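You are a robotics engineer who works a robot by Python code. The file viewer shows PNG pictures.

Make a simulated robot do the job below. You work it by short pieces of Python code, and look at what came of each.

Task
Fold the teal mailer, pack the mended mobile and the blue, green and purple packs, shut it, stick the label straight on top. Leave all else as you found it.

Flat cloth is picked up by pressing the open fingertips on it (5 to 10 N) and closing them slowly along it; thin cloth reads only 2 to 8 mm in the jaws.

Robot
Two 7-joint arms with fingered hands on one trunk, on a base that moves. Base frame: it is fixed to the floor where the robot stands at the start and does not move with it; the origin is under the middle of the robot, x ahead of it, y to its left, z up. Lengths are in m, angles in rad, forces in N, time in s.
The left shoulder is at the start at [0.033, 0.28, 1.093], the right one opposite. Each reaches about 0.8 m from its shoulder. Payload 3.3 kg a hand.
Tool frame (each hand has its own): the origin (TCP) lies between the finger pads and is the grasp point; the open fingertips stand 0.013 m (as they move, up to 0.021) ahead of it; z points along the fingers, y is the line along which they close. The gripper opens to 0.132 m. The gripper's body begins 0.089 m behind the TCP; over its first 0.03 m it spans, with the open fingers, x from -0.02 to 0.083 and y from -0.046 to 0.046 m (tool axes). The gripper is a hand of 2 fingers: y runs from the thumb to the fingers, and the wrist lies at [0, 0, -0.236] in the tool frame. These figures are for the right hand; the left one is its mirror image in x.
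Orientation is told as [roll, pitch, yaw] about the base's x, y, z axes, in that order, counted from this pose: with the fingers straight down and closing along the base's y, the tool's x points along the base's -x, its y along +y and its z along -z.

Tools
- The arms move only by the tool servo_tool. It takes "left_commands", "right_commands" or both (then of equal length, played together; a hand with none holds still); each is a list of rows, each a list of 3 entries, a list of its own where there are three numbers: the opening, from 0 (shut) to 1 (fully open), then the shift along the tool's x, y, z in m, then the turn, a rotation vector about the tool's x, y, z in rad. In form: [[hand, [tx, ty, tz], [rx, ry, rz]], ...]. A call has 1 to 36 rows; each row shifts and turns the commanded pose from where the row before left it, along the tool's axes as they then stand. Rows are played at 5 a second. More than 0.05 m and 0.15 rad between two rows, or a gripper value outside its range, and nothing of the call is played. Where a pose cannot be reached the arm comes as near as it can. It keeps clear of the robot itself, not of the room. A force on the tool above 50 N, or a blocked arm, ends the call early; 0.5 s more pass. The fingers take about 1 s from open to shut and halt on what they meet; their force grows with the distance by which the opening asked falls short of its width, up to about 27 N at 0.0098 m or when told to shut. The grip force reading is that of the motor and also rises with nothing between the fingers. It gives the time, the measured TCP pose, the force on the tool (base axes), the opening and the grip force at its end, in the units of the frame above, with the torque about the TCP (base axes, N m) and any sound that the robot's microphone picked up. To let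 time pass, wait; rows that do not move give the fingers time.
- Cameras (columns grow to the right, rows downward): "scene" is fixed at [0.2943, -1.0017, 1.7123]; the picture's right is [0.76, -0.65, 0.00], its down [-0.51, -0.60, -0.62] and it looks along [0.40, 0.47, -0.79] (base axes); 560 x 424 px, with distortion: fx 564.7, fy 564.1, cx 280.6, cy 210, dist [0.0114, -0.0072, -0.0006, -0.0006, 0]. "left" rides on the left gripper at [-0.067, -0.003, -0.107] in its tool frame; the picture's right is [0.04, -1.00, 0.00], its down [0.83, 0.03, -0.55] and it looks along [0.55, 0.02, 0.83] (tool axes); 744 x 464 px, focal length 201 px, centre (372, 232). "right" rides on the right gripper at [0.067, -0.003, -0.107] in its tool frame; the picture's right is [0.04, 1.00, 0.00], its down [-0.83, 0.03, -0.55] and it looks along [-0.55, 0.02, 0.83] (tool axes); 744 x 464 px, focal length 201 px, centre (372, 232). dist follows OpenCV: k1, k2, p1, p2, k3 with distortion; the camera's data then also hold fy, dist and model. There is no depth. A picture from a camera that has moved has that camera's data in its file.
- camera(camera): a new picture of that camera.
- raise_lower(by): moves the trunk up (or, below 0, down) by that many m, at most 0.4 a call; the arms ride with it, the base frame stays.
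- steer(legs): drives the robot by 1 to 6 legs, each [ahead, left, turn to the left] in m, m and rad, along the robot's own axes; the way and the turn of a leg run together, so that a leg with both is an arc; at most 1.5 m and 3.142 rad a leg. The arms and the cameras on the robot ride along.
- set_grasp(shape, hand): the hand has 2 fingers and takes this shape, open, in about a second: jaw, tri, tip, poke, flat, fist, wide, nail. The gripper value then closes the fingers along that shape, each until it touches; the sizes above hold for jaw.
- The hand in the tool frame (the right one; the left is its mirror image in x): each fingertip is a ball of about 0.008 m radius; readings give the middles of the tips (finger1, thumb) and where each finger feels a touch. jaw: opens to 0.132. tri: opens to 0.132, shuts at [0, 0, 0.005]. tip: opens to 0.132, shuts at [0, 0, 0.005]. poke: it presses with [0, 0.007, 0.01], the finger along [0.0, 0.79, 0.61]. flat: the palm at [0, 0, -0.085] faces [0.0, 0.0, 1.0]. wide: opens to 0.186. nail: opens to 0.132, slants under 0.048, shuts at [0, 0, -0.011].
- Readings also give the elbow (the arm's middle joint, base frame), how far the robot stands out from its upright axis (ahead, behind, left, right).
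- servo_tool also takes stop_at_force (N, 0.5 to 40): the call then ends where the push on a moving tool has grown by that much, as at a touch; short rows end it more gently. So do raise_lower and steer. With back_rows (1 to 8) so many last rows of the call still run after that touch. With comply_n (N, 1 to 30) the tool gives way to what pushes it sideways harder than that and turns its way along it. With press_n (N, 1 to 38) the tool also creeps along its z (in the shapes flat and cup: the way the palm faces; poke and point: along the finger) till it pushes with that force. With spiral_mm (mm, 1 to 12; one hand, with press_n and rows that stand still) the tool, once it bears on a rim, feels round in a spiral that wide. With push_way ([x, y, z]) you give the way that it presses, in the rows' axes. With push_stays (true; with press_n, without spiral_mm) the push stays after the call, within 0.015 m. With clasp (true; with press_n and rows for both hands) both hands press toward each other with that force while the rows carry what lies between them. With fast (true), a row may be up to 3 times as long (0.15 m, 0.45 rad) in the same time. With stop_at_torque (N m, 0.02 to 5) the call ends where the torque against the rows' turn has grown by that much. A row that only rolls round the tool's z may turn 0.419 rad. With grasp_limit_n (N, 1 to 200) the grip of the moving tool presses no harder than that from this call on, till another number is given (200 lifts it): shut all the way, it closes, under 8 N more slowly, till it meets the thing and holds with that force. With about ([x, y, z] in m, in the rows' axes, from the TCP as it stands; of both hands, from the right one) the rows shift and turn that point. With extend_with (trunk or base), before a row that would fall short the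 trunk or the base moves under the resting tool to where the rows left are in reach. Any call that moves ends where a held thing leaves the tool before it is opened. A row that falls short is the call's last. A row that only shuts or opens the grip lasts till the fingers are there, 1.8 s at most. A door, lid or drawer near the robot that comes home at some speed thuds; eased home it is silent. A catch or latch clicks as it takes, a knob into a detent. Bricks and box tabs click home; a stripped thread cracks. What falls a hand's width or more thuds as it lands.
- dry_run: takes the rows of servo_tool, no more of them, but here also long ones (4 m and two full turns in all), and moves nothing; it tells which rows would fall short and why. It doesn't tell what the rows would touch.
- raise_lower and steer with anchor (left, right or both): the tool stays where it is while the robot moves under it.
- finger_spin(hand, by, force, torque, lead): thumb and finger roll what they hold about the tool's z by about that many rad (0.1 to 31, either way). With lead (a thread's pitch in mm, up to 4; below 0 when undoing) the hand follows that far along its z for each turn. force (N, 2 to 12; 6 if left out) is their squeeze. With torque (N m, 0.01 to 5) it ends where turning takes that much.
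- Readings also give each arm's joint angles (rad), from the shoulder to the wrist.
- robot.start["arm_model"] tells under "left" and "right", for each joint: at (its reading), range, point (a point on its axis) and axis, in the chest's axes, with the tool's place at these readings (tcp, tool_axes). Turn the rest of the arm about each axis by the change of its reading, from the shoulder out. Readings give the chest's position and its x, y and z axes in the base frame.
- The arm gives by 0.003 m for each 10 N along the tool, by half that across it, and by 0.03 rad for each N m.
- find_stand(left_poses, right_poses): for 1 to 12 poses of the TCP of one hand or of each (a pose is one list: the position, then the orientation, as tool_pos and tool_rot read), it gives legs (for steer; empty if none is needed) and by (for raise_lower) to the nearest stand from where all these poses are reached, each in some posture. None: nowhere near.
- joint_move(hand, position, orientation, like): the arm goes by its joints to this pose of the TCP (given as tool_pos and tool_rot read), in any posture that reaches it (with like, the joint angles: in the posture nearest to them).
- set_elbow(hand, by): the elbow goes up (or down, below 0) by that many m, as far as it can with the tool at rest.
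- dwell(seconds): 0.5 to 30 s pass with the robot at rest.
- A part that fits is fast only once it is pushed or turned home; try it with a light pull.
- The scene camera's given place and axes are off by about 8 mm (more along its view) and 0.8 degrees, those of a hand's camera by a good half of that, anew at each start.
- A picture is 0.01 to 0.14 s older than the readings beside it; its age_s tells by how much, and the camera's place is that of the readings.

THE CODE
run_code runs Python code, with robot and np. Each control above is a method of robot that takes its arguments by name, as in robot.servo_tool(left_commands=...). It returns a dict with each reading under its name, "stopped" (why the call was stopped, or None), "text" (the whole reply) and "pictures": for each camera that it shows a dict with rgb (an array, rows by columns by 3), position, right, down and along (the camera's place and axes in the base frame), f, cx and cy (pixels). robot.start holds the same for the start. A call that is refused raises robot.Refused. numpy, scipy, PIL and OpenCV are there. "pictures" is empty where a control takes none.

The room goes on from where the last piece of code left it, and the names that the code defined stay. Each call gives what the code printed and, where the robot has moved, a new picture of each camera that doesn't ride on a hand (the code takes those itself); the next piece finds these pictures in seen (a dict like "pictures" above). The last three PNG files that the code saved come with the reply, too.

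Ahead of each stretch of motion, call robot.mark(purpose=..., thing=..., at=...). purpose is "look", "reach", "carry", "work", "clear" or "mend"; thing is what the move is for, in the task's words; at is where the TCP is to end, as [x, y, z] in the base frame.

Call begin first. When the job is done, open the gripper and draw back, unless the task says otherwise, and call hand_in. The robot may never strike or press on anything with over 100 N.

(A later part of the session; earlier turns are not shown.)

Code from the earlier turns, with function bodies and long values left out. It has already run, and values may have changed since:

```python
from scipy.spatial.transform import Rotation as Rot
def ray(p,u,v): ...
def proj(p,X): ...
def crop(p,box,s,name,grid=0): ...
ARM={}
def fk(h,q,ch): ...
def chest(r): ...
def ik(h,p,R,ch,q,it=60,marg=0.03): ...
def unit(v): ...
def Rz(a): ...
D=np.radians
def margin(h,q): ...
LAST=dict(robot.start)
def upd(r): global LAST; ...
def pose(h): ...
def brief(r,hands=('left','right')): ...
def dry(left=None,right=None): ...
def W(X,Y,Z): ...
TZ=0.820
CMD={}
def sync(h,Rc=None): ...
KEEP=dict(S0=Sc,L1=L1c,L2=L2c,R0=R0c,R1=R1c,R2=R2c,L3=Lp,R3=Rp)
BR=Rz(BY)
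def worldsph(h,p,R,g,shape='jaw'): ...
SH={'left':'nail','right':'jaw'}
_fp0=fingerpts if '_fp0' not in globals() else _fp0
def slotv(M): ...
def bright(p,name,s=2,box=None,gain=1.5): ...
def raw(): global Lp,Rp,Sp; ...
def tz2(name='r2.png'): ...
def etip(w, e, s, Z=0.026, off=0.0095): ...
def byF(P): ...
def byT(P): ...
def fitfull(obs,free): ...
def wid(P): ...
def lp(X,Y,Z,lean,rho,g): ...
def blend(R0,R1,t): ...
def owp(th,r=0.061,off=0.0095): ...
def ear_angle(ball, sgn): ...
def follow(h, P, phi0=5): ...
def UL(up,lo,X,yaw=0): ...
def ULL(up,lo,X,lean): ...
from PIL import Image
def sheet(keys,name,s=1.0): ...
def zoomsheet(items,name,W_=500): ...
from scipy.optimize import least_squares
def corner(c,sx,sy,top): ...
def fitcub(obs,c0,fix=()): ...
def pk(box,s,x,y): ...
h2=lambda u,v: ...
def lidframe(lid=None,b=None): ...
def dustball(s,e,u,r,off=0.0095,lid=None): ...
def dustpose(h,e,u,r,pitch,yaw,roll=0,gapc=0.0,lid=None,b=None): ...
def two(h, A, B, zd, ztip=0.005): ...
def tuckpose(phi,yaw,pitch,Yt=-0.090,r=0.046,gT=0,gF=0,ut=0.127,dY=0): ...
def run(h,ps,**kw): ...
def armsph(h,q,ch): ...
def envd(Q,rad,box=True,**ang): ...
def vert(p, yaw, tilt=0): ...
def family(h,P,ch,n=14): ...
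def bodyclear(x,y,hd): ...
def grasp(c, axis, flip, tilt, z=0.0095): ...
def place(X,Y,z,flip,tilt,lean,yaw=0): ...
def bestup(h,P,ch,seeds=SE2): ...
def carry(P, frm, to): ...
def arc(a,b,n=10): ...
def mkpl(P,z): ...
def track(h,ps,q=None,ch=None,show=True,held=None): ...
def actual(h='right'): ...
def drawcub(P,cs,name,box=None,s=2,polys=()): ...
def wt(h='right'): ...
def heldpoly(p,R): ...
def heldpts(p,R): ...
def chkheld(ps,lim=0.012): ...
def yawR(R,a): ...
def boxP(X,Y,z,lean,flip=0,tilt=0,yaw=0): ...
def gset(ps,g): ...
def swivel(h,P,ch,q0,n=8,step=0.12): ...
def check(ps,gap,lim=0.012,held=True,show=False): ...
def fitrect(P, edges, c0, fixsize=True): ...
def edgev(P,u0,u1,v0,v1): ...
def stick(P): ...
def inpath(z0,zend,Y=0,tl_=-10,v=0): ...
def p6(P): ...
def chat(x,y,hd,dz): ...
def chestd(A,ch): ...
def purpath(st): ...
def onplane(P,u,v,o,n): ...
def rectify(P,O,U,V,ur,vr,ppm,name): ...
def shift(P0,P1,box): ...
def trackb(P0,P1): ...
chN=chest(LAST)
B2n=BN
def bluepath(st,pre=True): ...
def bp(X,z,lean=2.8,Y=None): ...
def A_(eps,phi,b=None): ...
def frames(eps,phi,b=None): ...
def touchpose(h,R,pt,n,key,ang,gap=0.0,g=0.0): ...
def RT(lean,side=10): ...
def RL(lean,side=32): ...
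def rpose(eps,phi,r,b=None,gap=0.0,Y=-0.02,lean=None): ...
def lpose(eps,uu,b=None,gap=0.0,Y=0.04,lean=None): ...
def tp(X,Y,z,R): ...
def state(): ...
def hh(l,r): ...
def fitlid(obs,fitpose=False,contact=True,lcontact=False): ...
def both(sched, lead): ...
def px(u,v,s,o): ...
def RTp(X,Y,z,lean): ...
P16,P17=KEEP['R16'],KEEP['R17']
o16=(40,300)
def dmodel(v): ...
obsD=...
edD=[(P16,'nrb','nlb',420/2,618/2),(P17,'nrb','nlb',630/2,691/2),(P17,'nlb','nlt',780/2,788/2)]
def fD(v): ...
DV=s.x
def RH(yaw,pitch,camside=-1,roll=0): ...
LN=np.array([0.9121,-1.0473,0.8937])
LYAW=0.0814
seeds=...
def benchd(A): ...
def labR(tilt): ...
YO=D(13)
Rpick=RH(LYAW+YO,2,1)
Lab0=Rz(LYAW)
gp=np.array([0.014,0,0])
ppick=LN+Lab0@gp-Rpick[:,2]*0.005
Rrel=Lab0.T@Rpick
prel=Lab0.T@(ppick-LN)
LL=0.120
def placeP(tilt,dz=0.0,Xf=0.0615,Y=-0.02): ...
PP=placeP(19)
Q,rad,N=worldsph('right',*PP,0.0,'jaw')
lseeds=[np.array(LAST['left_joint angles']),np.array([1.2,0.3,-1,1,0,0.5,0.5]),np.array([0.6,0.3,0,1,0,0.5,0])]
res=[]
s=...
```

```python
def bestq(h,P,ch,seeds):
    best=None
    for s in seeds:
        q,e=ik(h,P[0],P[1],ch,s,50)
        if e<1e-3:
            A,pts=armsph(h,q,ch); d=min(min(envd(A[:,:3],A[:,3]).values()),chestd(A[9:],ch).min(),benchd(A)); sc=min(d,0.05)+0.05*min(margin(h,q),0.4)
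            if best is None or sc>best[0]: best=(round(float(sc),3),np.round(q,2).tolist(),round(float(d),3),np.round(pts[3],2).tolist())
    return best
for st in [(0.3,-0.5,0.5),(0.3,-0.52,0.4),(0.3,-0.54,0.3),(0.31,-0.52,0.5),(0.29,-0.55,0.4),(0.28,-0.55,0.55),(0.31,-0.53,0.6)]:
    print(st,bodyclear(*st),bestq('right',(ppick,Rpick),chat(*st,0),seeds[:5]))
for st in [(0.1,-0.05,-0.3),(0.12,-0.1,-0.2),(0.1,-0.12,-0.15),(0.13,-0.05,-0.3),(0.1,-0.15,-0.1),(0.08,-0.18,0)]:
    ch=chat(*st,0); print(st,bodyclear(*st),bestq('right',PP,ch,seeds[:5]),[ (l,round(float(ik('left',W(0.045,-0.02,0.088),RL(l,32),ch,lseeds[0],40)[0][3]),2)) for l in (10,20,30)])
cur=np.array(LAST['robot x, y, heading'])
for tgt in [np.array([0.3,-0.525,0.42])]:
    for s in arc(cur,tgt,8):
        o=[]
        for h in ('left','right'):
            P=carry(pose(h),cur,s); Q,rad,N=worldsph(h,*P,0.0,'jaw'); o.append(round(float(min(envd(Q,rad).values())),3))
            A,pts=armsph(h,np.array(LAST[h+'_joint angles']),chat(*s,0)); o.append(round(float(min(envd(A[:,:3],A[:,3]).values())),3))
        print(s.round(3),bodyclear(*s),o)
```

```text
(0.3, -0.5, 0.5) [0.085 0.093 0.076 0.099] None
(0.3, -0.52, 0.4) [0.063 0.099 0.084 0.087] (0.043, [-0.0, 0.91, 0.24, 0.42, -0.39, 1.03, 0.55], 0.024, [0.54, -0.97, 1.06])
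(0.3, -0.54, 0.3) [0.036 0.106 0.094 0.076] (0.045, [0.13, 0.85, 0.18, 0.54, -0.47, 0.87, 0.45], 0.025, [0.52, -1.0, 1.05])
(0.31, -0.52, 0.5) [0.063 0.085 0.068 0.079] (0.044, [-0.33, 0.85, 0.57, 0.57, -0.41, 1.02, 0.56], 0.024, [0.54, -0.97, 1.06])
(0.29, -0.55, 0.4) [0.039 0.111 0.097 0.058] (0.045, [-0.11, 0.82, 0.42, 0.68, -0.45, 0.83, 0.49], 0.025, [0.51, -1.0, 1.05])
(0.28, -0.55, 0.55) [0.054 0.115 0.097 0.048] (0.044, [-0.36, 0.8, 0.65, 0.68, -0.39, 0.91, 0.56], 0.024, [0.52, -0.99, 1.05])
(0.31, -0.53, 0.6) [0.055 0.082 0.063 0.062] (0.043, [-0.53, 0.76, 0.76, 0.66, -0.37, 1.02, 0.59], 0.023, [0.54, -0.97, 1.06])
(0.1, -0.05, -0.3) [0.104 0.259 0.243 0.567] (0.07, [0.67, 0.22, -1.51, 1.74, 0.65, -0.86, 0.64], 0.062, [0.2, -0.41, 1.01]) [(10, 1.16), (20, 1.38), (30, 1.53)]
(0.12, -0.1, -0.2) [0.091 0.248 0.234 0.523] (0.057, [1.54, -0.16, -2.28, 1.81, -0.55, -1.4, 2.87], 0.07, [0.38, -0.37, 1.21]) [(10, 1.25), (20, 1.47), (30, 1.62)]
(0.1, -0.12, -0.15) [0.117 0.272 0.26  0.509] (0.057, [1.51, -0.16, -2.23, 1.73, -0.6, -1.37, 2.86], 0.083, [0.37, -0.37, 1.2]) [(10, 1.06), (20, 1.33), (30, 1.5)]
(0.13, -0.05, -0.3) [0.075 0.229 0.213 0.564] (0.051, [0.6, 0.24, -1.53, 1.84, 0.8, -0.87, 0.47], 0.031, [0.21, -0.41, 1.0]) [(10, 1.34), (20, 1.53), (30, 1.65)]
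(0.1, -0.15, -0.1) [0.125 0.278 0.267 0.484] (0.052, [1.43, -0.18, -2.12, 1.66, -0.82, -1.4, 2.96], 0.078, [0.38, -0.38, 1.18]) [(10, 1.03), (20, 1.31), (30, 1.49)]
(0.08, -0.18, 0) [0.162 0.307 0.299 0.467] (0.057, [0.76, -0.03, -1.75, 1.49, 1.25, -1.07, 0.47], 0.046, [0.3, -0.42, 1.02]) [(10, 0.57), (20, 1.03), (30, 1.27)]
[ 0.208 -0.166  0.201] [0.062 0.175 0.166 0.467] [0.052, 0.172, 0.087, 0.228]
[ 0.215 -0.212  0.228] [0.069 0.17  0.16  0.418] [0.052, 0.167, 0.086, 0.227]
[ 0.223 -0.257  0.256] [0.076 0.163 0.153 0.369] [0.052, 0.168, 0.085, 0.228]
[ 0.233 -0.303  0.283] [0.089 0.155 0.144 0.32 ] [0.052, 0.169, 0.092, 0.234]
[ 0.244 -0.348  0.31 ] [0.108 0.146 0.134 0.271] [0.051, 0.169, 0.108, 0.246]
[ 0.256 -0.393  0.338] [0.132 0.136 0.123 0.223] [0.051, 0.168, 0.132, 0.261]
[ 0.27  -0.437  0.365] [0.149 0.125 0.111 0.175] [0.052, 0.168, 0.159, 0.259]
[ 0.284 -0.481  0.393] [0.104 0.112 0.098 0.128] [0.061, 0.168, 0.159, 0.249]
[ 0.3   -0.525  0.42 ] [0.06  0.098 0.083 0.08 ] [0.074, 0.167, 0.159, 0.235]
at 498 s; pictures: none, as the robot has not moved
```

```python
SL=np.array([0.29,-0.51,0.35]); DZ=-0.07
cur=np.array(LAST['robot x, y, heading']); chc=chest(LAST); chc2=(chc[0]+[0,0,DZ],chc[1])
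def rf(p,st=cur): return np.r_[st[:2],0]+Rz(st[2])@np.array(p)
p0,R0=CMD['right']; print('robot frame',(Rz(-cur[2])@(p0-np.r_[cur[:2],0])).round(3))
Plook=(np.array([0.745,-1.095,0.965]),RH(LYAW+YO,14,1))
PE=carry(Plook,SL,cur); print('end',PE[0].round(3),(Rz(-cur[2])@(PE[0]-np.r_[cur[:2],0])).round(3))
def Rdir(yaw,pitch,roll): return RH(cur[2]+D(yaw),pitch,1)@Rz(D(roll))
# which roll is the present pose?
for ro in (-90,90): print(ro,np.degrees(np.linalg.norm(Rot.from_matrix(R0.T@Rdir(-13,88,ro)).as_rotvec())))
from scipy.interpolate import CubicSpline
from scipy.spatial.transform import RotationSpline
def spl(P0,wps,g0,g1,dl=0.04,da=0.12,ease=True):
    Ps=[P0[:2]]+[w[:2] for w in wps]; d=[0]
    for a,b in zip(Ps,Ps[1:]): d.append(d[-1]+max(np.linalg.norm(b[0]-a[0])/dl,np.linalg.norm(Rot.from_matrix(a[1].T@b[1]).as_rotvec())/da))
    cs=CubicSpline(d,[p[0] for p in Ps],bc_type='natural'); rs=RotationSpline(d,Rot.from_matrix([p[1] for p in Ps]))
    n=int(np.ceil(d[-1]))+(2 if ease else 0); w=np.ones(n)
    if ease: w[0]=w[-1]=0.35; w[1]=w[-2]=0.75
    t=np.cumsum(w)/w.sum()*d[-1]; t[-1]=d[-1]
    return [(cs(x),rs(x).as_matrix(),g0+(g1-g0)*x/d[-1]) for x in t]
def trk(h,ps,q,ch,show=True,frm=None):
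    for i,(p,R,g) in enumerate(ps):
        q,e=ik(h,p,R,ch,q,40); A,pts=armsph(h,q,ch); Q,rad,N=worldsph(h,p,R,g*(0.186/0.132 if SH[h]=='wide' else 1),'jaw')
        da=envd(A[:,:3],A[:,3]); dh=envd(Q,rad); wr=p-0.236*R[:,2]
        if show: print(i,np.round(p,3),'e%.3f'%e,'el',np.round(pts[3],2),np.round(q,2),'sh%.2f'%np.linalg.norm(wr-pts[1]),'arm %.3f'%min(min(da.values()),benchd(A)),'hand %.3f'%min(min(dh.values()),benchd(np.c_[Q,rad])),'chest %.3f'%chestd(A[9:],ch).min())
    return q
wps=[(rf([0.335,-0.2,0.965]),Rdir(-20,82,80)),(rf([0.36,-0.42,0.965]),Rdir(-30,62,50)),(rf([0.31,-0.62,0.965]),Rdir(-18,32,15)),PE]
SW=spl((p0,R0),wps,0,0.028/0.186); print(len(SW))
q=trk('right',SW,np.array(LAST['right_joint angles']),chc2)
```

```text
robot frame [ 0.294 -0.059  0.991]
end [ 0.571 -0.812  0.965] [ 0.227 -0.706  0.965]
-90 10.778323626039555
90 179.71614983490113
46
0 [ 0.507 -0.162  0.991] e0.000 el [ 0.53 -0.41  1.33] [ 2.19  0.19 -1.68  2.18 -1.15  0.29  2.35] sh0.30 arm 0.226 hand 0.086 chest 0.043
1 [ 0.505 -0.155  0.99 ] e0.000 el [ 0.53 -0.4   1.33] [ 2.19  0.15 -1.67  2.16 -1.16  0.28  2.45] sh0.31 arm 0.226 hand 0.085 chest 0.042
2 [ 0.503 -0.145  0.988] e0.000 el [ 0.53 -0.38  1.33] [ 2.18  0.11 -1.67  2.13 -1.17  0.28  2.6 ] sh0.31 arm 0.225 hand 0.084 chest 0.040
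3 [ 0.501 -0.136  0.987] e0.000 el [ 0.52 -0.37  1.33] [ 2.18  0.07 -1.66  2.1  -1.18  0.28  2.75] sh0.32 arm 0.224 hand 0.084 chest 0.039
4 [ 0.499 -0.128  0.986] e0.000 el [ 0.52 -0.36  1.33] [ 2.17  0.02 -1.66  2.05 -1.2   0.29  2.89] sh0.33 arm 0.224 hand 0.083 chest 0.039
5 [ 0.497 -0.119  0.984] e0.003 el [ 0.54 -0.34  1.29] [ 2.01 -0.02 -1.5   1.96 -1.44  0.24  2.97] sh0.34 arm 0.223 hand 0.083 chest 0.045
6 [ 0.495 -0.112  0.983] e0.022 el [ 0.54 -0.33  1.29] [ 2.02 -0.06 -1.53  1.8  -1.44  0.31  2.97] sh0.35 arm 0.222 hand 0.082 chest 0.067
7 [ 0.494 -0.105  0.981] e0.040 el [ 0.53 -0.31  1.29] [ 2.03 -0.12 -1.59  1.62 -1.44  0.39  2.97] sh0.36 arm 0.222 hand 0.080 chest 0.087
8 [ 0.493 -0.099  0.98 ] e0.057 el [ 0.51 -0.29  1.29] [ 2.06 -0.21 -1.67  1.42 -1.44  0.5   2.97] sh0.36 arm 0.222 hand 0.079 chest 0.089
9 [ 0.492 -0.094  0.979] e0.073 el [ 0.49 -0.26  1.3 ] [ 2.11 -0.36 -1.81  1.16 -1.44  0.68  2.97] sh0.37 arm 0.224 hand 0.077 chest 0.066
10 [ 0.492 -0.091  0.978] e0.087 el [ 0.49 -0.25  1.29] [ 2.1  -0.37 -1.88  1.04 -1.44  0.78  2.97] sh0.38 arm 0.225 hand 0.076 chest 0.066
11 [ 0.492 -0.088  0.976] e0.104 el [ 0.49 -0.25  1.28] [ 2.08 -0.37 -1.96  0.94 -1.44  0.88  2.97] sh0.38 arm 0.222 hand 0.074 chest 0.069
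12 [ 0.493 -0.087  0.975] e0.122 el [ 0.5  -0.25  1.27] [ 2.05 -0.37 -2.05  0.85 -1.44  0.99  2.97] sh0.39 arm 0.217 hand 0.073 chest 0.073
13 [ 0.494 -0.088  0.974] e0.140 el [ 0.5  -0.26  1.27] [ 2.02 -0.37 -2.16  0.76 -1.44  1.12  2.97] sh0.39 arm 0.212 hand 0.071 chest 0.077
14 [ 0.496 -0.09   0.973] e0.159 el [ 0.5  -0.26  1.27] [ 2.07 -0.37 -2.54  0.56 -1.44  1.55  2.97] sh0.39 arm 0.262 hand 0.070 chest 0.079
15 [ 0.498 -0.094  0.972] e0.175 el [ 0.51 -0.26  1.26] [ 2.01 -0.37 -2.54  0.53 -1.44  1.67  2.97] sh0.39 arm 0.243 hand 0.068 chest 0.086
16 [ 0.501 -0.1    0.971] e0.190 el [ 0.51 -0.26  1.24] [ 1.95 -0.37 -2.54  0.6  -1.44  1.59  2.97] sh0.38 arm 0.201 hand 0.067 chest 0.092
17 [ 0.505 -0.109  0.97 ] e0.220 el [ 0.51 -0.26  1.24] [ 1.95 -0.37 -2.54  0.6  -1.44  1.74  2.97] sh0.38 arm 0.205 hand 0.065 chest 0.092
18 [ 0.509 -0.119  0.969] e0.264 el [ 0.51 -0.26  1.26] [ 2.01 -0.37 -2.54  0.68 -1.44  1.9   2.97] sh0.37 arm 0.225 hand 0.064 chest 0.086
19 [ 0.514 -0.132  0.968] e0.296 el [ 0.51 -0.26  1.27] [ 2.06 -0.37 -2.54  0.74 -1.44  1.98  2.97] sh0.37 arm 0.236 hand 0.062 chest 0.080
20 [ 0.52  -0.147  0.968] e0.315 el [ 0.52 -0.26  1.22] [ 1.86 -0.37 -2.54  0.42 -1.44  1.98  2.97] sh0.36 arm 0.206 hand 0.061 chest 0.100
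21 [ 0.527 -0.164  0.967] e0.285 el [ 0.52 -0.26  1.19] [ 1.76 -0.37 -2.54  0.35 -1.44  1.9   2.97] sh0.35 arm 0.175 hand 0.061 chest 0.105
22 [ 0.535 -0.185  0.966] e0.353 el [ 0.52 -0.26  1.23] [ 1.92 -0.37 -2.54  0.44 -1.44  1.98  2.97] sh0.34 arm 0.230 hand 0.062 chest 0.095
23 [ 0.544 -0.208  0.966] e0.376 el [ 0.54 -0.31  1.26] [ 1.99 -0.19 -2.54  0.68 -1.44  1.68  2.97] sh0.33 arm 0.220 hand 0.062 chest 0.109
24 [ 0.554 -0.235  0.966] e0.390 el [ 0.51 -0.26  1.26] [ 2.02 -0.37 -2.54  0.56 -1.44  1.98  2.97] sh0.31 arm 0.253 hand 0.059 chest 0.085
25 [ 0.564 -0.264  0.965] e0.418 el [ 0.5  -0.26  1.27] [ 2.07 -0.37 -2.54  0.49 -1.44  1.98  2.97] sh0.30 arm 0.286 hand 0.059 chest 0.079
26 [ 0.576 -0.297  0.965] e0.423 el [ 0.46 -0.27  1.34] [ 2.37 -0.37 -2.54  0.94 -1.44  1.98  2.97] sh0.29 arm 0.325 hand 0.068 chest 0.048
27 [ 0.589 -0.332  0.965] e0.439 el [ 0.47 -0.27  1.34] [ 2.36 -0.37 -2.54  1.02 -1.44  1.98  2.97] sh0.28 arm 0.306 hand 0.090 chest 0.049
28 [ 0.602 -0.37   0.965] e0.413 el [ 0.48 -0.28  1.34] [ 2.34 -0.33 -2.54  1.03 -1.44  1.86  2.97] sh0.27 arm 0.297 hand 0.116 chest 0.057
29 [ 0.616 -0.409  0.965] e0.444 el [ 0.47 -0.28  1.34] [ 2.38 -0.35 -2.54  1.13 -1.44  1.81  2.97] sh0.26 arm 0.294 hand 0.130 chest 0.051
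30 [ 0.628 -0.448  0.965] e0.231 el [ 0.56 -0.44  1.28] [ 2.08  0.27 -2.54  0.73 -1.44  1.19  2.97] sh0.26 arm 0.123 hand 0.129 chest 0.163
31 [ 0.639 -0.485  0.965] e0.144 el [ 0.31 -0.68  1.02] [-0.33  0.97  0.73  2.31 -1.44 -0.46  2.97] sh0.25 arm 0.113 hand 0.125 chest 0.254
32 [ 0.647 -0.52   0.965] e0.113 el [ 0.32 -0.7   1.07] [-0.38  1.15  0.79  2.23 -1.44 -0.37  2.97] sh0.25 arm 0.140 hand 0.113 chest 0.275
33 [ 0.654 -0.551  0.965] e0.083 el [ 0.33 -0.71  1.09] [-0.47  1.23  0.87  2.23 -1.44 -0.39  2.97] sh0.26 arm 0.158 hand 0.109 chest 0.273
34 [ 0.657 -0.581  0.965] e0.054 el [ 0.32 -0.71  1.11] [-0.58  1.28  0.96  2.26 -1.44 -0.43  2.97] sh0.26 arm 0.171 hand 0.108 chest 0.267
35 [ 0.659 -0.607  0.965] e0.025 el [ 0.32 -0.72  1.12] [-0.72  1.31  1.08  2.3  -1.44 -0.49  2.97] sh0.26 arm 0.181 hand 0.109 chest 0.260
36 [ 0.657 -0.633  0.965] e0.000 el [ 0.32 -0.72  1.13] [-0.84  1.31  1.18  2.35 -1.44 -0.55  2.95] sh0.27 arm 0.186 hand 0.111 chest 0.253
37 [ 0.654 -0.656  0.965] e0.000 el [ 0.28 -0.71  1.09] [-0.81  1.12  1.2   2.31 -1.33 -0.55  2.57] sh0.27 arm 0.155 hand 0.116 chest 0.276
38 [ 0.648 -0.679  0.965] e0.000 el [ 0.24 -0.7   1.06] [-0.77  0.95  1.24  2.26 -1.23 -0.51  2.2 ] sh0.29 arm 0.131 hand 0.119 chest 0.297
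39 [ 0.64  -0.701  0.965] e0.000 el [ 0.22 -0.68  1.03] [-0.74  0.8   1.29  2.19 -1.14 -0.41  1.86] sh0.30 arm 0.118 hand 0.114 chest 0.279
40 [ 0.629 -0.723  0.965] e0.000 el [ 0.2  -0.66  1.01] [-0.73  0.7   1.34  2.1  -1.08 -0.28  1.57] sh0.32 arm 0.116 hand 0.091 chest 0.260
41 [ 0.617 -0.744  0.965] e0.000 el [ 0.19 -0.65  1.01] [-0.74  0.64  1.38  1.98 -1.04 -0.11  1.32] sh0.34 arm 0.118 hand 0.073 chest 0.248
42 [ 0.603 -0.766  0.965] e0.000 el [ 0.18 -0.65  1.01] [-0.76  0.62  1.42  1.83 -1.03  0.08  1.1 ] sh0.37 arm 0.120 hand 0.064 chest 0.245
43 [ 0.588 -0.788  0.965] e0.000 el [ 0.18 -0.65  1.02] [-0.8   0.64  1.44  1.64 -1.02  0.29  0.89] sh0.41 arm 0.109 hand 0.060 chest 0.251
44 [ 0.576 -0.804  0.965] e0.000 el [ 0.18 -0.66  1.03] [-0.84  0.68  1.44  1.47 -1.03  0.46  0.74] sh0.43 arm 0.101 hand 0.057 chest 0.260
45 [ 0.571 -0.812  0.965] e0.000 el [ 0.18 -0.67  1.04] [-0.87  0.71  1.43  1.38 -1.03  0.54  0.67] sh0.45 arm 0.097 hand 0.056 chest 0.266
at 498 s; pictures: none, as the robot has not moved
```

```python
wps=[(rf([0.325,-0.2,0.98]),Rdir(-15,84,-85)),(rf([0.36,-0.42,0.975]),Rdir(-22,68,-65)),(rf([0.32,-0.62,0.97]),Rdir(-15,40,-28)),PE]
SW=spl((p0,R0),wps,0,0.028/0.186,dl=0.045,da=0.125); print(len(SW))
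q=trk('right',SW,np.array(LAST['right_joint angles']),chc2)
# forward from the look pose to the label, at the label's stand
chL=chat(*SL,DZ); AP=spl(Plook,[(ppick-Rpick[:,2]*0.05+[0,0,0.012],Rpick),(ppick,Rpick)],0.15,0.15)
q=trk('right',AP,q,chL)
for s in arc(cur,SL,8):
    o=[]
    for h,P in (('left',pose('left')),('right',PE)):
        P=carry(P,cur,s); Q,rad,N=worldsph(h,*P,0.2,'jaw'); o.append({k:round(float(v),3) for k,v in envd(Q,rad).items() if v<0.12}); o.append(round(benchd(np.c_[Q,rad]),3))
    print(s.round(3),bodyclear(*s),o)
```

```text
21
0 [ 0.514 -0.179  0.99 ] e0.000 el [ 0.53 -0.42  1.33] [ 2.2   0.23 -1.7   2.2  -1.16  0.3   2.28] sh0.30 arm 0.225 hand 0.084 chest 0.047
1 [ 0.527 -0.21   0.987] e0.000 el [ 0.53 -0.44  1.33] [ 2.2   0.3  -1.73  2.22 -1.19  0.33  2.23] sh0.29 arm 0.222 hand 0.081 chest 0.055
2 [ 0.545 -0.25   0.983] e0.000 el [ 0.53 -0.47  1.33] [ 2.21  0.39 -1.79  2.23 -1.23  0.36  2.15] sh0.29 arm 0.219 hand 0.078 chest 0.067
3 [ 0.563 -0.291  0.98 ] e0.000 el [ 0.53 -0.49  1.32] [ 2.22  0.48 -1.85  2.23 -1.28  0.36  2.07] sh0.29 arm 0.220 hand 0.083 chest 0.080
4 [ 0.581 -0.333  0.978] e0.000 el [ 0.52 -0.52  1.32] [ 2.24  0.59 -1.91  2.24 -1.33  0.33  2.01] sh0.29 arm 0.226 hand 0.104 chest 0.095
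5 [ 0.599 -0.375  0.977] e0.000 el [ 0.51 -0.56  1.31] [ 2.26  0.71 -1.96  2.26 -1.38  0.27  1.98] sh0.28 arm 0.237 hand 0.133 chest 0.112
6 [ 0.616 -0.417  0.976] e0.000 el [ 0.49 -0.59  1.3 ] [ 2.29  0.85 -2.01  2.28 -1.42  0.19  1.95] sh0.28 arm 0.251 hand 0.143 chest 0.132
7 [ 0.63  -0.458  0.976] e0.000 el [ 0.47 -0.63  1.28] [ 2.35  0.99 -2.09  2.29 -1.44  0.1   1.92] sh0.28 arm 0.234 hand 0.142 chest 0.154
8 [ 0.643 -0.499  0.975] e0.000 el [ 0.44 -0.66  1.27] [ 2.45  1.13 -2.21  2.29 -1.44 -0.01  1.88] sh0.28 arm 0.224 hand 0.127 chest 0.178
9 [ 0.651 -0.539  0.975] e0.000 el [ 0.41 -0.68  1.24] [ 2.61  1.29 -2.36  2.29 -1.44 -0.11  1.82] sh0.28 arm 0.222 hand 0.110 chest 0.203
10 [ 0.657 -0.578  0.974] e0.009 el [ 0.39 -0.7   1.22] [ 2.79  1.42 -2.54  2.25 -1.44 -0.22  1.75] sh0.28 arm 0.218 hand 0.107 chest 0.229
11 [ 0.659 -0.614  0.973] e0.029 el [ 0.38 -0.71  1.18] [ 2.81  1.55 -2.54  2.16 -1.44 -0.34  1.67] sh0.29 arm 0.207 hand 0.107 chest 0.256
12 [ 0.658 -0.648  0.972] e0.000 el [ 0.31 -0.72  1.13] [ 2.27  1.87 -1.83  2.2  -1.43 -0.35  1.45] sh0.30 arm 0.185 hand 0.111 chest 0.286
13 [ 0.653 -0.68   0.971] e0.000 el [ 0.27 -0.71  1.09] [ 2.31  2.04 -1.81  2.14 -1.34 -0.34  1.28] sh0.31 arm 0.158 hand 0.118 chest 0.314
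14 [ 0.645 -0.708  0.97 ] e0.000 el [ 0.24 -0.7   1.07] [ 2.34  2.18 -1.79  2.06 -1.26 -0.29  1.11] sh0.32 arm 0.137 hand 0.105 chest 0.308
15 [ 0.635 -0.733  0.969] e0.000 el [ 0.22 -0.69  1.04] [ 2.37  2.29 -1.75  1.97 -1.2  -0.18  0.97] sh0.34 arm 0.125 hand 0.090 chest 0.290
16 [ 0.621 -0.755  0.968] e0.000 el [ 0.21 -0.67  1.03] [ 2.39  2.37 -1.71  1.85 -1.17 -0.05  0.85] sh0.37 arm 0.119 hand 0.079 chest 0.277
17 [ 0.606 -0.775  0.967] e0.000 el [ 0.2  -0.67  1.02] [ 2.4   2.42 -1.68  1.7  -1.16  0.11  0.75] sh0.39 arm 0.118 hand 0.071 chest 0.269
18 [ 0.59  -0.793  0.966] e0.000 el [ 0.19 -0.66  1.02] [ 2.39  2.43 -1.65  1.54 -1.17  0.28  0.67] sh0.42 arm 0.116 hand 0.063 chest 0.267
19 [ 0.577 -0.806  0.965] e0.000 el [ 0.19 -0.67  1.02] [ 2.38  2.43 -1.64  1.4  -1.18  0.4   0.61] sh0.44 arm 0.103 hand 0.058 chest 0.268
20 [ 0.571 -0.812  0.965] e0.000 el [ 0.19 -0.67  1.03] [ 2.38  2.42 -1.65  1.33 -1.19  0.47  0.58] sh0.45 arm 0.097 hand 0.056 chest 0.269
0 [ 0.757 -1.092  0.959] e0.000 el [ 0.36 -1.01  1.02] [ 2.43  2.42 -1.69  1.33 -1.16  0.45  0.58] sh0.45 arm 0.077 hand 0.089 chest 0.268
1 [ 0.782 -1.087  0.947] e0.000 el [ 0.38 -1.    1.01] [ 2.51  2.4  -1.79  1.27 -1.1   0.46  0.53] sh0.46 arm 0.068 hand 0.074 chest 0.268
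2 [ 0.815 -1.079  0.931] e0.000 el [ 0.4 -1.   1. ] [ 2.64  2.37 -1.94  1.14 -1.03  0.51  0.45] sh0.48 arm 0.046 hand 0.054 chest 0.269
3 [ 0.849 -1.07   0.917] e0.000 el [ 0.43 -1.    0.99] [ 2.77  2.33 -2.1   0.99 -0.95  0.57  0.38] sh0.50 arm 0.042 hand 0.037 chest 0.273
4 [ 0.883 -1.06   0.905] e0.000 el [ 0.47 -0.99  1.  ] [ 2.92  2.27 -2.28  0.84 -0.89  0.63  0.34] sh0.51 arm 0.036 hand 0.024 chest 0.278
5 [ 0.909 -1.052  0.897] e0.001 el [ 0.48 -0.99  1.  ] [ 2.94  2.22 -2.54  0.86 -0.58  0.71  0.56] sh0.52 arm 0.027 hand 0.017 chest 0.279
6 [ 0.921 -1.048  0.894] e0.008 el [ 0.48 -0.99  1.  ] [ 2.94  2.24 -2.54  0.91 -0.55  0.65  0.58] sh0.53 arm 0.029 hand 0.014 chest 0.276
[ 0.208 -0.166  0.201] [0.062 0.175 0.166 0.467] [{'table': 0.114, 'box': 0.044}, 0.685, {'table': 0.1}, 0.056]
[ 0.215 -0.21   0.22 ] [0.067 0.17  0.16  0.421] [{'table': 0.114, 'box': 0.044}, 0.649, {'table': 0.097}, 0.056]
[ 0.223 -0.253  0.238] [0.072 0.164 0.154 0.375] [{'table': 0.114, 'box': 0.043}, 0.614, {'table': 0.096}, 0.056]
[ 0.232 -0.296  0.257] [0.083 0.157 0.146 0.329] [{'table': 0.114, 'box': 0.043}, 0.579, {'table': 0.096}, 0.061]
[ 0.242 -0.339  0.275] [0.101 0.149 0.138 0.283] [{'table': 0.114, 'box': 0.043}, 0.544, {'table': 0.096}, 0.072]
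[ 0.253 -0.382  0.294] [0.124 0.141 0.129 0.238] [{'table': 0.114, 'box': 0.043}, 0.51, {'table': 0.096}, 0.085]
[ 0.265 -0.425  0.313] [0.151 0.132 0.119 0.192] [{'table': 0.114, 'box': 0.042}, 0.477, {'table': 0.096}, 0.092]
[ 0.277 -0.468  0.331] [0.115 0.122 0.109 0.147] [{'table': 0.114, 'box': 0.056}, 0.445, {'table': 0.096}, 0.099]
[ 0.29 -0.51  0.35] [0.072 0.111 0.097 0.102] [{'table': 0.114, 'box': 0.071}, 0.414, {'table': 0.096}, 0.111]
at 498 s; pictures: none, as the robot has not moved
```

```python
robot.mark(purpose='reach',thing='label',at=[float(x) for x in ppick])
r=upd(robot.raise_lower(by=DZ,anchor='both')); brief(r); print(r['chest position'],r['chest axes'],r['robot x, y, heading'])
for h in ('left','right'): sync(h,CMD[h][1])
cur=np.array(LAST['robot x, y, heading']); p0,R0=CMD['right']
PE=carry(Plook,SL,cur)
wps=[(rf([0.325,-0.2,0.98],cur),Rdir(-15,84,-85)),(rf([0.36,-0.42,0.975],cur),Rdir(-22,68,-65)),(rf([0.32,-0.62,0.97],cur),Rdir(-15,40,-28)),PE]
SW=spl((p0,R0),wps,0,0.028/0.186,dl=0.045,da=0.125)
APc=[(*carry(P,SL,cur),P[2]) for P in AP]
r=dry(right=SW+APc); print({k:v for k,v in r.items() if k not in ('text','pictures')})
```

```text
t 499.7 stopped: None
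  left [0.5933, -0.0547, 0.9582] [0.559, -0.056, 2.977] F [-0.3, -0.1, 0.1] gap 0.0036 g 0.1 q [ 1.86  0.24 -1.8   1.4  -1.01  0.68  1.  ]
  right [0.5074, -0.1658, 0.9927] [0.179, -0.105, -0.029] F [0.4, -0.6, -0.7] gap 0.0 g 27.5 q [ 2.22  0.2  -1.66  2.21 -1.16  0.3   2.32]
[0.2191, -0.1596, 1.1697] [[0.9788, 0.2017, -0.0369], [-0.2018, 0.9794, -0.0001], [0.0361, 0.0076, 0.9993]] [0.2075, -0.1659, 0.201]
DRY 28 right hand would fall short: row 11, 12, 13, 14, 15, 16, 17, 18, 19, 20, 21 (row 11: joint 3, 5 at its end (1 is at the shoulder); short by 0.007 m and 0.017 rad; another posture of the arm reaches the last pose; with extend_with the robot looks for a place from which the rows are in reach)
right fingertips at the last pose, as now bent (base frame): [[0.762, -0.788, 0.895], [0.76, -0.788, 0.886]]
{'stopped': None, 'right hand would fall short': 'row 11, 12, 13, 14, 15, 16, 17, 18, 19, 20, 21 (row 11: joint 3, 5 at its end (1 is at the shoulder); short by 0.007 m and 0.017 rad; another posture of the arm reaches the last pose; with extend_with the robot looks for a place from which the rows are in reach)', 'right fingertips at the last pose, as now bent (base frame)': [[0.762, -0.788, 0.895], [0.76, -0.788, 0.886]]}
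at 500 s; pictures: scene
```

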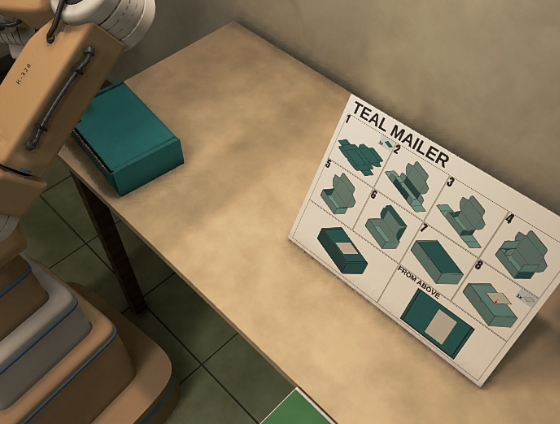

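```python
chc=chest(LAST); chL=carry(chc,cur,SL); q0=np.array(LAST['right_joint angles'])
def fam(P,ch,seeds):
    out=[]
    for s in seeds:
        for d,el,q in swivel('right',P,ch,np.array(s,float),n=14,step=0.3):
            if d is not None and not any(np.abs(q-o[2]).max()<0.25 for o in out): out.append((d,el,q))
    return sorted(out,key=lambda o:o[2][0])
for nm,P in (('look',Plook),('pick',(ppick,Rpick))):
    print(nm)
    for d,el,q in fam(P,chL,[[-0.5,0.7,1,1.3,-1,0.5,0.6],[1.25,1.43,-2.12,1.18,0.79,0.01,1.82]]): print('  ',d,el,q,'m%.2f'%margin('right',q))
```

```text
look
   0.137 [ 0.32 -1.02  1.08] [-1.09  0.72  1.28  1.46 -0.63  0.68  0.89] m0.06
   0.137 [ 0.34 -1.01  1.04] [-0.84  0.71  1.44  1.36 -1.06  0.54  0.64] m0.31
   0.137 [ 0.38 -1.    1.01] [-0.58  0.74  1.62  1.23 -1.43  0.3   0.44] m0.04
   0.137 [ 0.43 -1.05  1.19] [ 1.08  1.9  -2.56  1.25  1.38  0.35  2.  ] m0.01
   0.137 [ 0.39 -1.05  1.19] [ 1.3   2.07 -2.42  1.38  1.    0.57  1.79] m0.15
   0.137 [ 0.35 -1.04  1.17] [ 1.5   2.22 -2.27  1.47  0.56  0.69  1.55] m0.30
   0.137 [ 0.32 -1.03  1.14] [ 1.71  2.33 -2.11  1.5   0.1   0.74  1.29] m0.24
   0.137 [ 0.31 -1.02  1.1 ] [ 1.92  2.4  -1.95  1.49 -0.36  0.72  1.04] m0.17
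   0.137 [ 0.33 -1.01  1.06] [ 2.15  2.43 -1.8   1.42 -0.81  0.63  0.78] m0.14
   0.137 [ 0.36 -1.01  1.03] [ 2.41  2.42 -1.63  1.31 -1.22  0.46  0.55] m0.15
pick
   0.015 [ 0.49 -1.    1.02] [-0.23  1.05  0.02  0.84  0.28  0.79  1.25] m0.81
   0.018 [ 0.49 -0.99  1.02] [-0.22  0.99  0.3   0.86 -0.13  0.8   0.92] m0.83
   0.014 [ 0.5  -0.99  1.03] [-0.12  1.09 -0.32  0.73  0.63  0.75  1.55] m0.70
   0.023 [ 0.5  -0.99  1.01] [-0.12  0.94  0.5   0.77 -0.54  0.76  0.58] m0.74
   0.027 [ 0.52 -0.98  1.02] [ 0.05  0.96  0.6   0.54 -0.89  0.72  0.23] m0.51
   0.015 [ 0.52 -0.98  1.02] [ 0.07  1.08 -0.67  0.53  0.9   0.72  1.83] m0.50
   0.007 [ 0.55 -0.95  1.  ] [ 0.26  0.97 -0.81  0.21  1.02  0.85  2.  ] m0.18
   0.027 [ 0.56 -0.98  1.04] [ 0.28  1.04  0.41  0.23 -1.02  0.83  0.05] m0.20
at 500 s; pictures: none, as the robot has not moved
```

```python
import time
from scipy.sparse import lil_matrix
def plan(h,q0,Pend,ch,qinit,N=12,mind=0.05,extra=None,box=False,wq=None,minpitch=None,nfev=40):
    lim=ARM[h]['lim']; wq=np.array([1,1,0.8,0.8,0.4,0.5,0.35]) if wq is None else wq
    def knot(q,last):
        p,R,pts,ax=fk(h,q,ch); A,_=armsph(h,q,ch); Q,rad,Nn=worldsph(h,p,R,0.15,'jaw'); Q=Q[::2]; rad=rad[::2]
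        da=envd(A[:,:3],A[:,3],box); dh=envd(Q,rad,box); md=0.03 if last else mind
        r=[max(0,md-v)*25 for v in list(da.values())+list(dh.values())+[benchd(A),benchd(np.c_[Q,rad])]]
        r+=[max(0,0.04-chestd(A[9:],ch).min())*25,max(0,0.27-np.linalg.norm(p-0.236*R[:,2]-pts[1]))*25]
        r+=list(np.maximum(0,0.25-np.minimum(q-lim[:,0],lim[:,1]-q))*3)
        if extra: r+=extra(p,R,last)
        return p,R,np.array(r)
    cache={}
    def f(x):
        Qs=np.vstack([q0,x.reshape(N,7)]); K=[]
        for i,q in enumerate(Qs):
            key=(i==N,q.tobytes())
            if key not in cache: cache[key]=knot(q,i==N)
            K.append(cache[key])
        r=[]
        for i in range(1,N+1):
            r+=[(Qs[i]-Qs[i-1])*wq*0.8,(K[i][0]-K[i-1][0])*6,Rot.from_matrix(K[i][1]@K[i-1][1].T).as_rotvec()*1.2,K[i][2]]
        r+=[(K[N][0]-Pend[0])*100,Rot.from_matrix(K[N][1]@Pend[1].T).as_rotvec()*25]
        return np.concatenate(r)
    x0=np.array([q0+(np.array(qinit)-q0)*(k+1)/N for k in range(N)]).ravel(); m=(len(f(x0))-6)//N
    S=lil_matrix((m*N+6,7*N))
    for i in range(N): S[m*i:m*(i+1),7*max(0,i-1):7*(i+1)]=1
    S[m*N:,7*(N-1):]=1
    s=least_squares(f,x0,jac_sparsity=S,max_nfev=nfev); Qs=s.x.reshape(N,7)
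    return Qs,s.cost
Plook=(ppick-Rpick[:,2]*0.07+[0,0,0.03],RH(LYAW+YO,7,1))
t0=time.time(); outs=[]
for qi in ([-0.2,1.0,0.2,1.1,-0.1,0.7,0.9],[1.3,1.6,-2.2,1.1,0.8,0.5,1.8]):
    qe,e=ik('right',*Plook,chL,qi,80); print(qe.round(2),e)
    Qs,c=plan('right',q0,Plook,chL,qe); outs.append(Qs); print('cost',c,time.time()-t0)
    for q in Qs:
        p,R,pts,ax=fk('right',q,chL); print('  ',q.round(2),p.round(3),R[:,2].round(2),pts[3].round(2))
```

```text
[-0.81  0.97  0.7   1.23 -0.07  0.69  1.09] 1.4225899807942556e-05
cost 5.58476185538837 13.843653678894043
   [ 1.98  0.51 -1.54  2.26 -1.22  0.19  2.07] [ 0.619 -0.485  0.987] [-0.    0.34 -0.94] [ 0.69 -0.78  1.27]
   [ 1.71  0.8  -1.35  2.27 -1.23  0.15  1.77] [ 0.652 -0.51   0.978] [-0.05  0.5  -0.87] [ 0.68 -0.86  1.2 ]
   [ 1.39  1.02 -1.06  2.27 -1.23  0.14  1.52] [ 0.679 -0.543  0.971] [-0.03  0.61 -0.79] [ 0.65 -0.92  1.15]
   [ 1.04  1.16 -0.7   2.27 -1.23  0.15  1.34] [ 0.701 -0.58   0.97 ] [ 0.03  0.67 -0.74] [ 0.62 -0.96  1.12]
   [ 0.68  1.25 -0.31  2.27 -1.24  0.15  1.22] [ 0.722 -0.623  0.971] [ 0.13  0.68 -0.72] [ 0.58 -0.99  1.11]
   [ 0.31  1.32  0.07  2.27 -1.25  0.15  1.15] [ 0.736 -0.666  0.97 ] [ 0.21  0.65 -0.73] [ 0.55 -1.01  1.11]
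   [-0.04  1.32  0.48  2.27 -1.32  0.09  1.12] [ 0.757 -0.714  0.97 ] [ 0.33  0.57 -0.75] [ 0.53 -1.02  1.11]
   [-0.36  1.2   0.44  1.97 -0.8  -0.24  0.76] [ 0.871 -0.797  0.907] [ 0.66  0.41 -0.63] [ 0.5  -1.02  1.08]
   [-0.6   1.15  0.58  1.87 -0.59 -0.16  0.76] [ 0.882 -0.853  0.893] [ 0.74  0.36 -0.57] [ 0.47 -1.03  1.07]
   [-0.75  1.11  0.69  1.62 -0.44  0.25  0.75] [ 0.883 -0.912  0.903] [ 0.78  0.46 -0.43] [ 0.44 -1.03  1.08]
   [-0.82  1.03  0.71  1.39 -0.24  0.54  0.88] [ 0.871 -0.999  0.914] [ 0.88  0.41 -0.26] [ 0.42 -1.03  1.07]
   [-0.8   0.97  0.71  1.23 -0.08  0.69  1.08] [ 0.855 -1.069  0.926] [ 0.95  0.3  -0.12] [ 0.41 -1.03  1.05]
[ 0.06  1.42 -1.59  0.75  1.44  0.05  2.24] 7.603427769568938e-05
cost 1.6403116607994508 46.912402629852295
   [ 2.06  0.53 -1.62  2.27 -1.21  0.27  2.12] [ 0.624 -0.509  0.988] [-0.    0.27 -0.96] [ 0.68 -0.79  1.29]
   [ 1.92  0.86 -1.55  2.27 -1.22  0.28  1.88] [ 0.659 -0.557  0.978] [-0.05  0.38 -0.92] [ 0.67 -0.88  1.24]
   [ 1.76  1.17 -1.45  2.27 -1.2   0.29  1.66] [ 0.686 -0.61   0.969] [-0.04  0.5  -0.87] [ 0.63 -0.95  1.2 ]
   [ 1.58  1.47 -1.37  2.23 -1.09  0.33  1.44] [ 0.706 -0.665  0.961] [ 0.03  0.6  -0.8 ] [ 0.56 -1.01  1.18]
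   [ 1.36  1.72 -1.33  2.16 -0.87  0.42  1.25] [ 0.723 -0.722  0.955] [ 0.13  0.68 -0.72] [ 0.5  -1.04  1.18]
   [ 1.12  1.91 -1.34  2.06 -0.54  0.55  1.16] [ 0.736 -0.781  0.953] [ 0.26  0.73 -0.64] [ 0.45 -1.04  1.21]
   [ 0.86  2.03 -1.42  1.94 -0.11  0.68  1.2 ] [ 0.746 -0.841  0.956] [ 0.38  0.73 -0.57] [ 0.44 -1.04  1.24]
   [ 0.61  2.07 -1.53  1.79  0.41  0.75  1.4 ] [ 0.755 -0.901  0.961] [ 0.5   0.7  -0.52] [ 0.45 -1.03  1.27]
   [ 0.37  2.02 -1.62  1.6   0.92  0.69  1.68] [ 0.765 -0.959  0.967] [ 0.61  0.63 -0.48] [ 0.47 -1.03  1.27]
   [ 0.14  1.86 -1.57  1.32  1.18  0.48  1.94] [ 0.809 -1.012  0.953] [ 0.74  0.51 -0.44] [ 0.51 -1.03  1.23]
   [-0.08  1.68 -1.36  1.1   1.24  0.3   2.07] [ 0.849 -1.038  0.934] [ 0.85  0.41 -0.34] [ 0.52 -1.03  1.18]
   [-0.32  1.42 -1.05  0.84  1.34  0.19  2.14] [ 0.855 -1.069  0.926] [ 0.95  0.3  -0.12] [ 0.5  -1.03  1.1 ]
at 500 s; pictures: none, as the robot has not moved
```

```python
def fromQ(h,Qs,ch,P0,Pend,g0,g1,**kw):
    W_=[fk(h,q,ch)[:2] for q in Qs[:-1]]+[Pend]
    return spl(P0,W_,g0,g1,**kw)
P0L=carry(CMD['right'],cur,SL)
SW=fromQ('right',outs[1][[1,3,5,7,9,11]],chL,P0L,Plook,0,0.15,dl=0.042,da=0.125)
AP=spl(Plook,[(ppick-Rpick[:,2]*0.04+[0,0,0.004],Rpick),(ppick,Rpick)],0.15,0.15)
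tocur=lambda ps:[(*carry(P,SL,cur),P[2]) for P in ps]
print(len(SW),len(AP)); r=dry(right=tocur(SW+AP))
q=trk('right',SW+AP,q0,chL)
```

```text
20 5
DRY 25 right hand would fall short: row 24, 25 (row 24: joint 1, 3 at its end (1 is at the shoulder); short by 0.006 m and 0.0 rad; another posture of the arm reaches the last pose; with extend_with the robot looks for a place from which the rows are in reach)
right fingertips at the last pose, as now bent (base frame): [[0.762, -0.788, 0.895], [0.76, -0.788, 0.886]]
0 [ 0.596 -0.476  0.991] e0.000 el [ 0.66 -0.72  1.33] [ 2.19  0.28 -1.68  2.23 -1.14  0.28  2.28] sh0.29 arm 0.226 hand 0.157 chest 0.047
1 [ 0.617 -0.5    0.988] e0.000 el [ 0.67 -0.77  1.31] [ 2.15  0.46 -1.71  2.27 -1.12  0.26  2.18] sh0.28 arm 0.199 hand 0.152 chest 0.065
2 [ 0.642 -0.532  0.982] e0.000 el [ 0.67 -0.84  1.28] [ 2.11  0.69 -1.75  2.28 -1.09  0.28  2.02] sh0.28 arm 0.168 hand 0.129 chest 0.101
3 [ 0.664 -0.566  0.977] e0.000 el [ 0.66 -0.89  1.26] [ 2.07  0.91 -1.78  2.28 -1.07  0.3   1.85] sh0.28 arm 0.143 hand 0.109 chest 0.140
4 [ 0.682 -0.602  0.971] e0.000 el [ 0.63 -0.95  1.23] [ 2.05  1.12 -1.81  2.27 -1.05  0.31  1.7 ] sh0.28 arm 0.126 hand 0.093 chest 0.176
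5 [ 0.698 -0.641  0.964] e0.000 el [ 0.59 -0.99  1.2 ] [ 2.03  1.34 -1.84  2.26 -1.03  0.32  1.54] sh0.29 arm 0.117 hand 0.080 chest 0.211
6 [ 0.711 -0.68   0.959] e0.000 el [ 0.55 -1.02  1.18] [ 2.02  1.54 -1.86  2.22 -1.02  0.35  1.39] sh0.30 arm 0.112 hand 0.068 chest 0.242
7 [ 0.723 -0.72   0.955] e0.000 el [ 0.5  -1.03  1.16] [ 2.01  1.71 -1.87  2.16 -1.    0.39  1.24] sh0.31 arm 0.110 hand 0.059 chest 0.272
8 [ 0.732 -0.76   0.953] e0.000 el [ 0.47 -1.04  1.14] [ 2.01  1.85 -1.88  2.08 -1.    0.45  1.11] sh0.33 arm 0.113 hand 0.052 chest 0.301
9 [ 0.739 -0.8    0.954] e0.000 el [ 0.44 -1.05  1.13] [ 2.    1.96 -1.86  1.99 -1.    0.51  1.01] sh0.34 arm 0.120 hand 0.050 chest 0.330
10 [ 0.743 -0.841  0.957] e0.000 el [ 0.41 -1.05  1.12] [ 1.99  2.04 -1.83  1.89 -1.01  0.57  0.92] sh0.36 arm 0.130 hand 0.050 chest 0.325
11 [ 0.75  -0.882  0.961] e0.000 el [ 0.4  -1.05  1.12] [ 1.98  2.09 -1.81  1.78 -1.02  0.62  0.85] sh0.38 arm 0.144 hand 0.049 chest 0.319
12 [ 0.762 -0.923  0.962] e0.000 el [ 0.39 -1.05  1.12] [ 1.97  2.11 -1.8   1.67 -1.    0.65  0.81] sh0.40 arm 0.158 hand 0.041 chest 0.317
13 [ 0.78  -0.963  0.96 ] e0.000 el [ 0.4  -1.04  1.12] [ 1.99  2.11 -1.82  1.55 -0.96  0.64  0.8 ] sh0.42 arm 0.166 hand 0.030 chest 0.318
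14 [ 0.8   -0.999  0.956] e0.000 el [ 0.4  -1.04  1.11] [ 2.03  2.1  -1.87  1.45 -0.89  0.62  0.8 ] sh0.44 arm 0.156 hand 0.036 chest 0.317
15 [ 0.818 -1.026  0.95 ] e0.000 el [ 0.4  -1.04  1.1 ] [ 2.12  2.11 -1.96  1.36 -0.8   0.62  0.81] sh0.46 arm 0.138 hand 0.061 chest 0.314
16 [ 0.832 -1.045  0.943] e0.000 el [ 0.41 -1.04  1.08] [ 2.24  2.14 -2.07  1.3  -0.7   0.62  0.81] sh0.47 arm 0.114 hand 0.079 chest 0.307
17 [ 0.843 -1.058  0.935] e0.000 el [ 0.41 -1.03  1.06] [ 2.37  2.19 -2.17  1.24 -0.6   0.64  0.8 ] sh0.48 arm 0.087 hand 0.066 chest 0.296
18 [ 0.851 -1.066  0.929] e0.000 el [ 0.41 -1.02  1.04] [ 2.47  2.23 -2.23  1.2  -0.54  0.64  0.78] sh0.49 arm 0.070 hand 0.055 chest 0.287
19 [ 0.855 -1.069  0.926] e0.000 el [ 0.41 -1.01  1.03] [ 2.52  2.25 -2.26  1.18 -0.52  0.64  0.78] sh0.49 arm 0.063 hand 0.050 chest 0.282
20 [ 0.86  -1.067  0.919] e0.000 el [ 0.42 -1.01  1.02] [ 2.57  2.25 -2.31  1.13 -0.5   0.67  0.76] sh0.50 arm 0.058 hand 0.042 chest 0.281
21 [ 0.873 -1.063  0.906] e0.000 el [ 0.44 -1.    1.01] [ 2.69  2.24 -2.43  1.02 -0.46  0.74  0.71] sh0.51 arm 0.038 hand 0.027 chest 0.279
22 [ 0.894 -1.056  0.896] e0.000 el [ 0.47 -0.99  1.01] [ 2.86  2.23 -2.54  0.88 -0.49  0.78  0.63] sh0.52 arm 0.023 hand 0.015 chest 0.279
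23 [ 0.912 -1.05   0.894] e0.005 el [ 0.48 -0.99  1.  ] [ 2.94  2.23 -2.54  0.86 -0.56  0.71  0.57] sh0.53 arm 0.026 hand 0.014 chest 0.278
24 [ 0.921 -1.048  0.894] e0.009 el [ 0.48 -0.99  1.  ] [ 2.94  2.24 -2.54  0.9  -0.54  0.67  0.59] sh0.53 arm 0.029 hand 0.014 chest 0.276
at 500 s; pictures: scene
```

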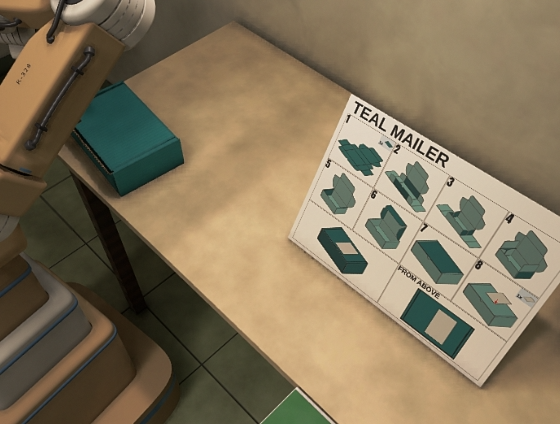

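```python
def zR(z,x0): 
    z=unit(np.array(z,float)); x=unit(x0-z*(x0@z)); return np.c_[x,np.cross(z,x),z]
Wq=[fk('right',q,chL)[:2] for q in outs[1]]
def mk(st):
    P0=carry(CMD['right'],cur,st)
    wp=[(np.array([0.665,-0.60,0.975]),Wq[2][1]),(np.array([0.71,-0.78,0.96]),Wq[5][1]),(np.array([0.735,-0.95,0.965]),Wq[8][1]),(np.array([0.79,-1.05,0.955]),blend(Wq[9][1],Wq[10][1],0.5)),Plook]
    return spl(P0,wp,0,0.15,dl=0.042,da=0.125)
def score(h,ps,q,ch):
    em=0; mm=9; dm=9; cm=9
    for p,R,g in ps:
        q,e=ik(h,p,R,ch,q,30); em=max(em,e); mm=min(mm,margin(h,q)); A,pts=armsph(h,q,ch); dm=min(dm,min(envd(A[:,:3],A[:,3],False).values()),benchd(A)); cm=min(cm,chestd(A[9:],ch).min())
    return round(float(em),4),round(float(mm),2),round(float(dm),3),round(float(cm),3),q.round(2)
for st in [(0.29,-0.51,0.35),(0.3,-0.53,0.35),(0.3,-0.52,0.25),(0.31,-0.51,0.25),(0.31,-0.5,0.15),(0.32,-0.5,0.3),(0.31,-0.54,0.45),(0.32,-0.53,0.5),(0.31,-0.55,0.6),(0.32,-0.54,0.7),(0.33,-0.52,0.6)]:
    st=np.array(st); ch=carry(chc,cur,st); print(st,bodyclear(*st),score('right',mk(st)+AP,q0,ch))
```

```text
[ 0.29 -0.51  0.35] [0.072 0.111 0.097 0.102] (0.0091, 0.03, 0.023, 0.044, array([ 2.94,  2.24, -2.54,  0.9 , -0.54,  0.67,  0.59]))
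[ 0.3  -0.53  0.35] [0.05  0.102 0.089 0.081] (0.0001, 0.03, 0.022, 0.044, array([ 2.9 ,  2.28, -2.54,  0.98, -0.5 ,  0.66,  0.61]))
[ 0.3  -0.52  0.25] [0.049 0.108 0.097 0.101] (0.0347, 0.03, 0.03, 0.047, array([ 2.94,  2.33, -2.54,  1.2 , -0.54,  0.44,  0.63]))
[ 0.31 -0.51  0.25] [0.056 0.097 0.086 0.11 ] (0.0287, 0.03, 0.031, 0.045, array([ 2.94,  2.31, -2.54,  1.14, -0.56,  0.5 ,  0.61]))
[ 0.31 -0.5   0.15] [0.054 0.103 0.096 0.131] (0.0732, 0.03, 0.035, 0.047, array([ 2.94,  2.35, -2.54,  1.34, -0.58,  0.34,  0.66]))
[ 0.32 -0.5   0.3 ] [0.068 0.083 0.071 0.114] (0.0073, 0.03, 0.023, 0.042, array([ 2.94,  2.25, -2.54,  0.93, -0.59,  0.68,  0.56]))
[ 0.31 -0.54  0.45] [0.043 0.088 0.072 0.062] (0.0092, 0.03, 0.027, 0.041, array([ 2.82,  2.43, -2.09,  1.01, -0.88,  0.54,  0.34]))
[ 0.32 -0.53  0.5 ] [0.049 0.075 0.059 0.067] (0.0269, 0.03, 0.016, 0.038, array([ 2.39,  2.33, -2.48,  1.14,  0.06,  0.76,  1.04]))
[ 0.31 -0.55  0.6 ] [0.038 0.083 0.065 0.042] (0.036, 0.03, 0.015, 0.036, array([ 2.22,  2.37, -2.54,  1.18,  0.37,  0.72,  1.25]))
[ 0.32 -0.54  0.7 ] [0.038 0.07  0.05  0.048] (0.4539, 0.03, 0.027, 0.027, array([ 2.57,  2.45, -1.48,  0.6 , -1.35,  0.54, -0.08]))
[ 0.33 -0.52  0.6 ] [0.052 0.061 0.043 0.071] (0.3572, 0.03, 0.027, 0.029, array([ 2.63,  2.38, -1.69,  0.64, -1.24,  0.63,  0.01]))
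at 500 s; pictures: none, as the robot has not moved
```

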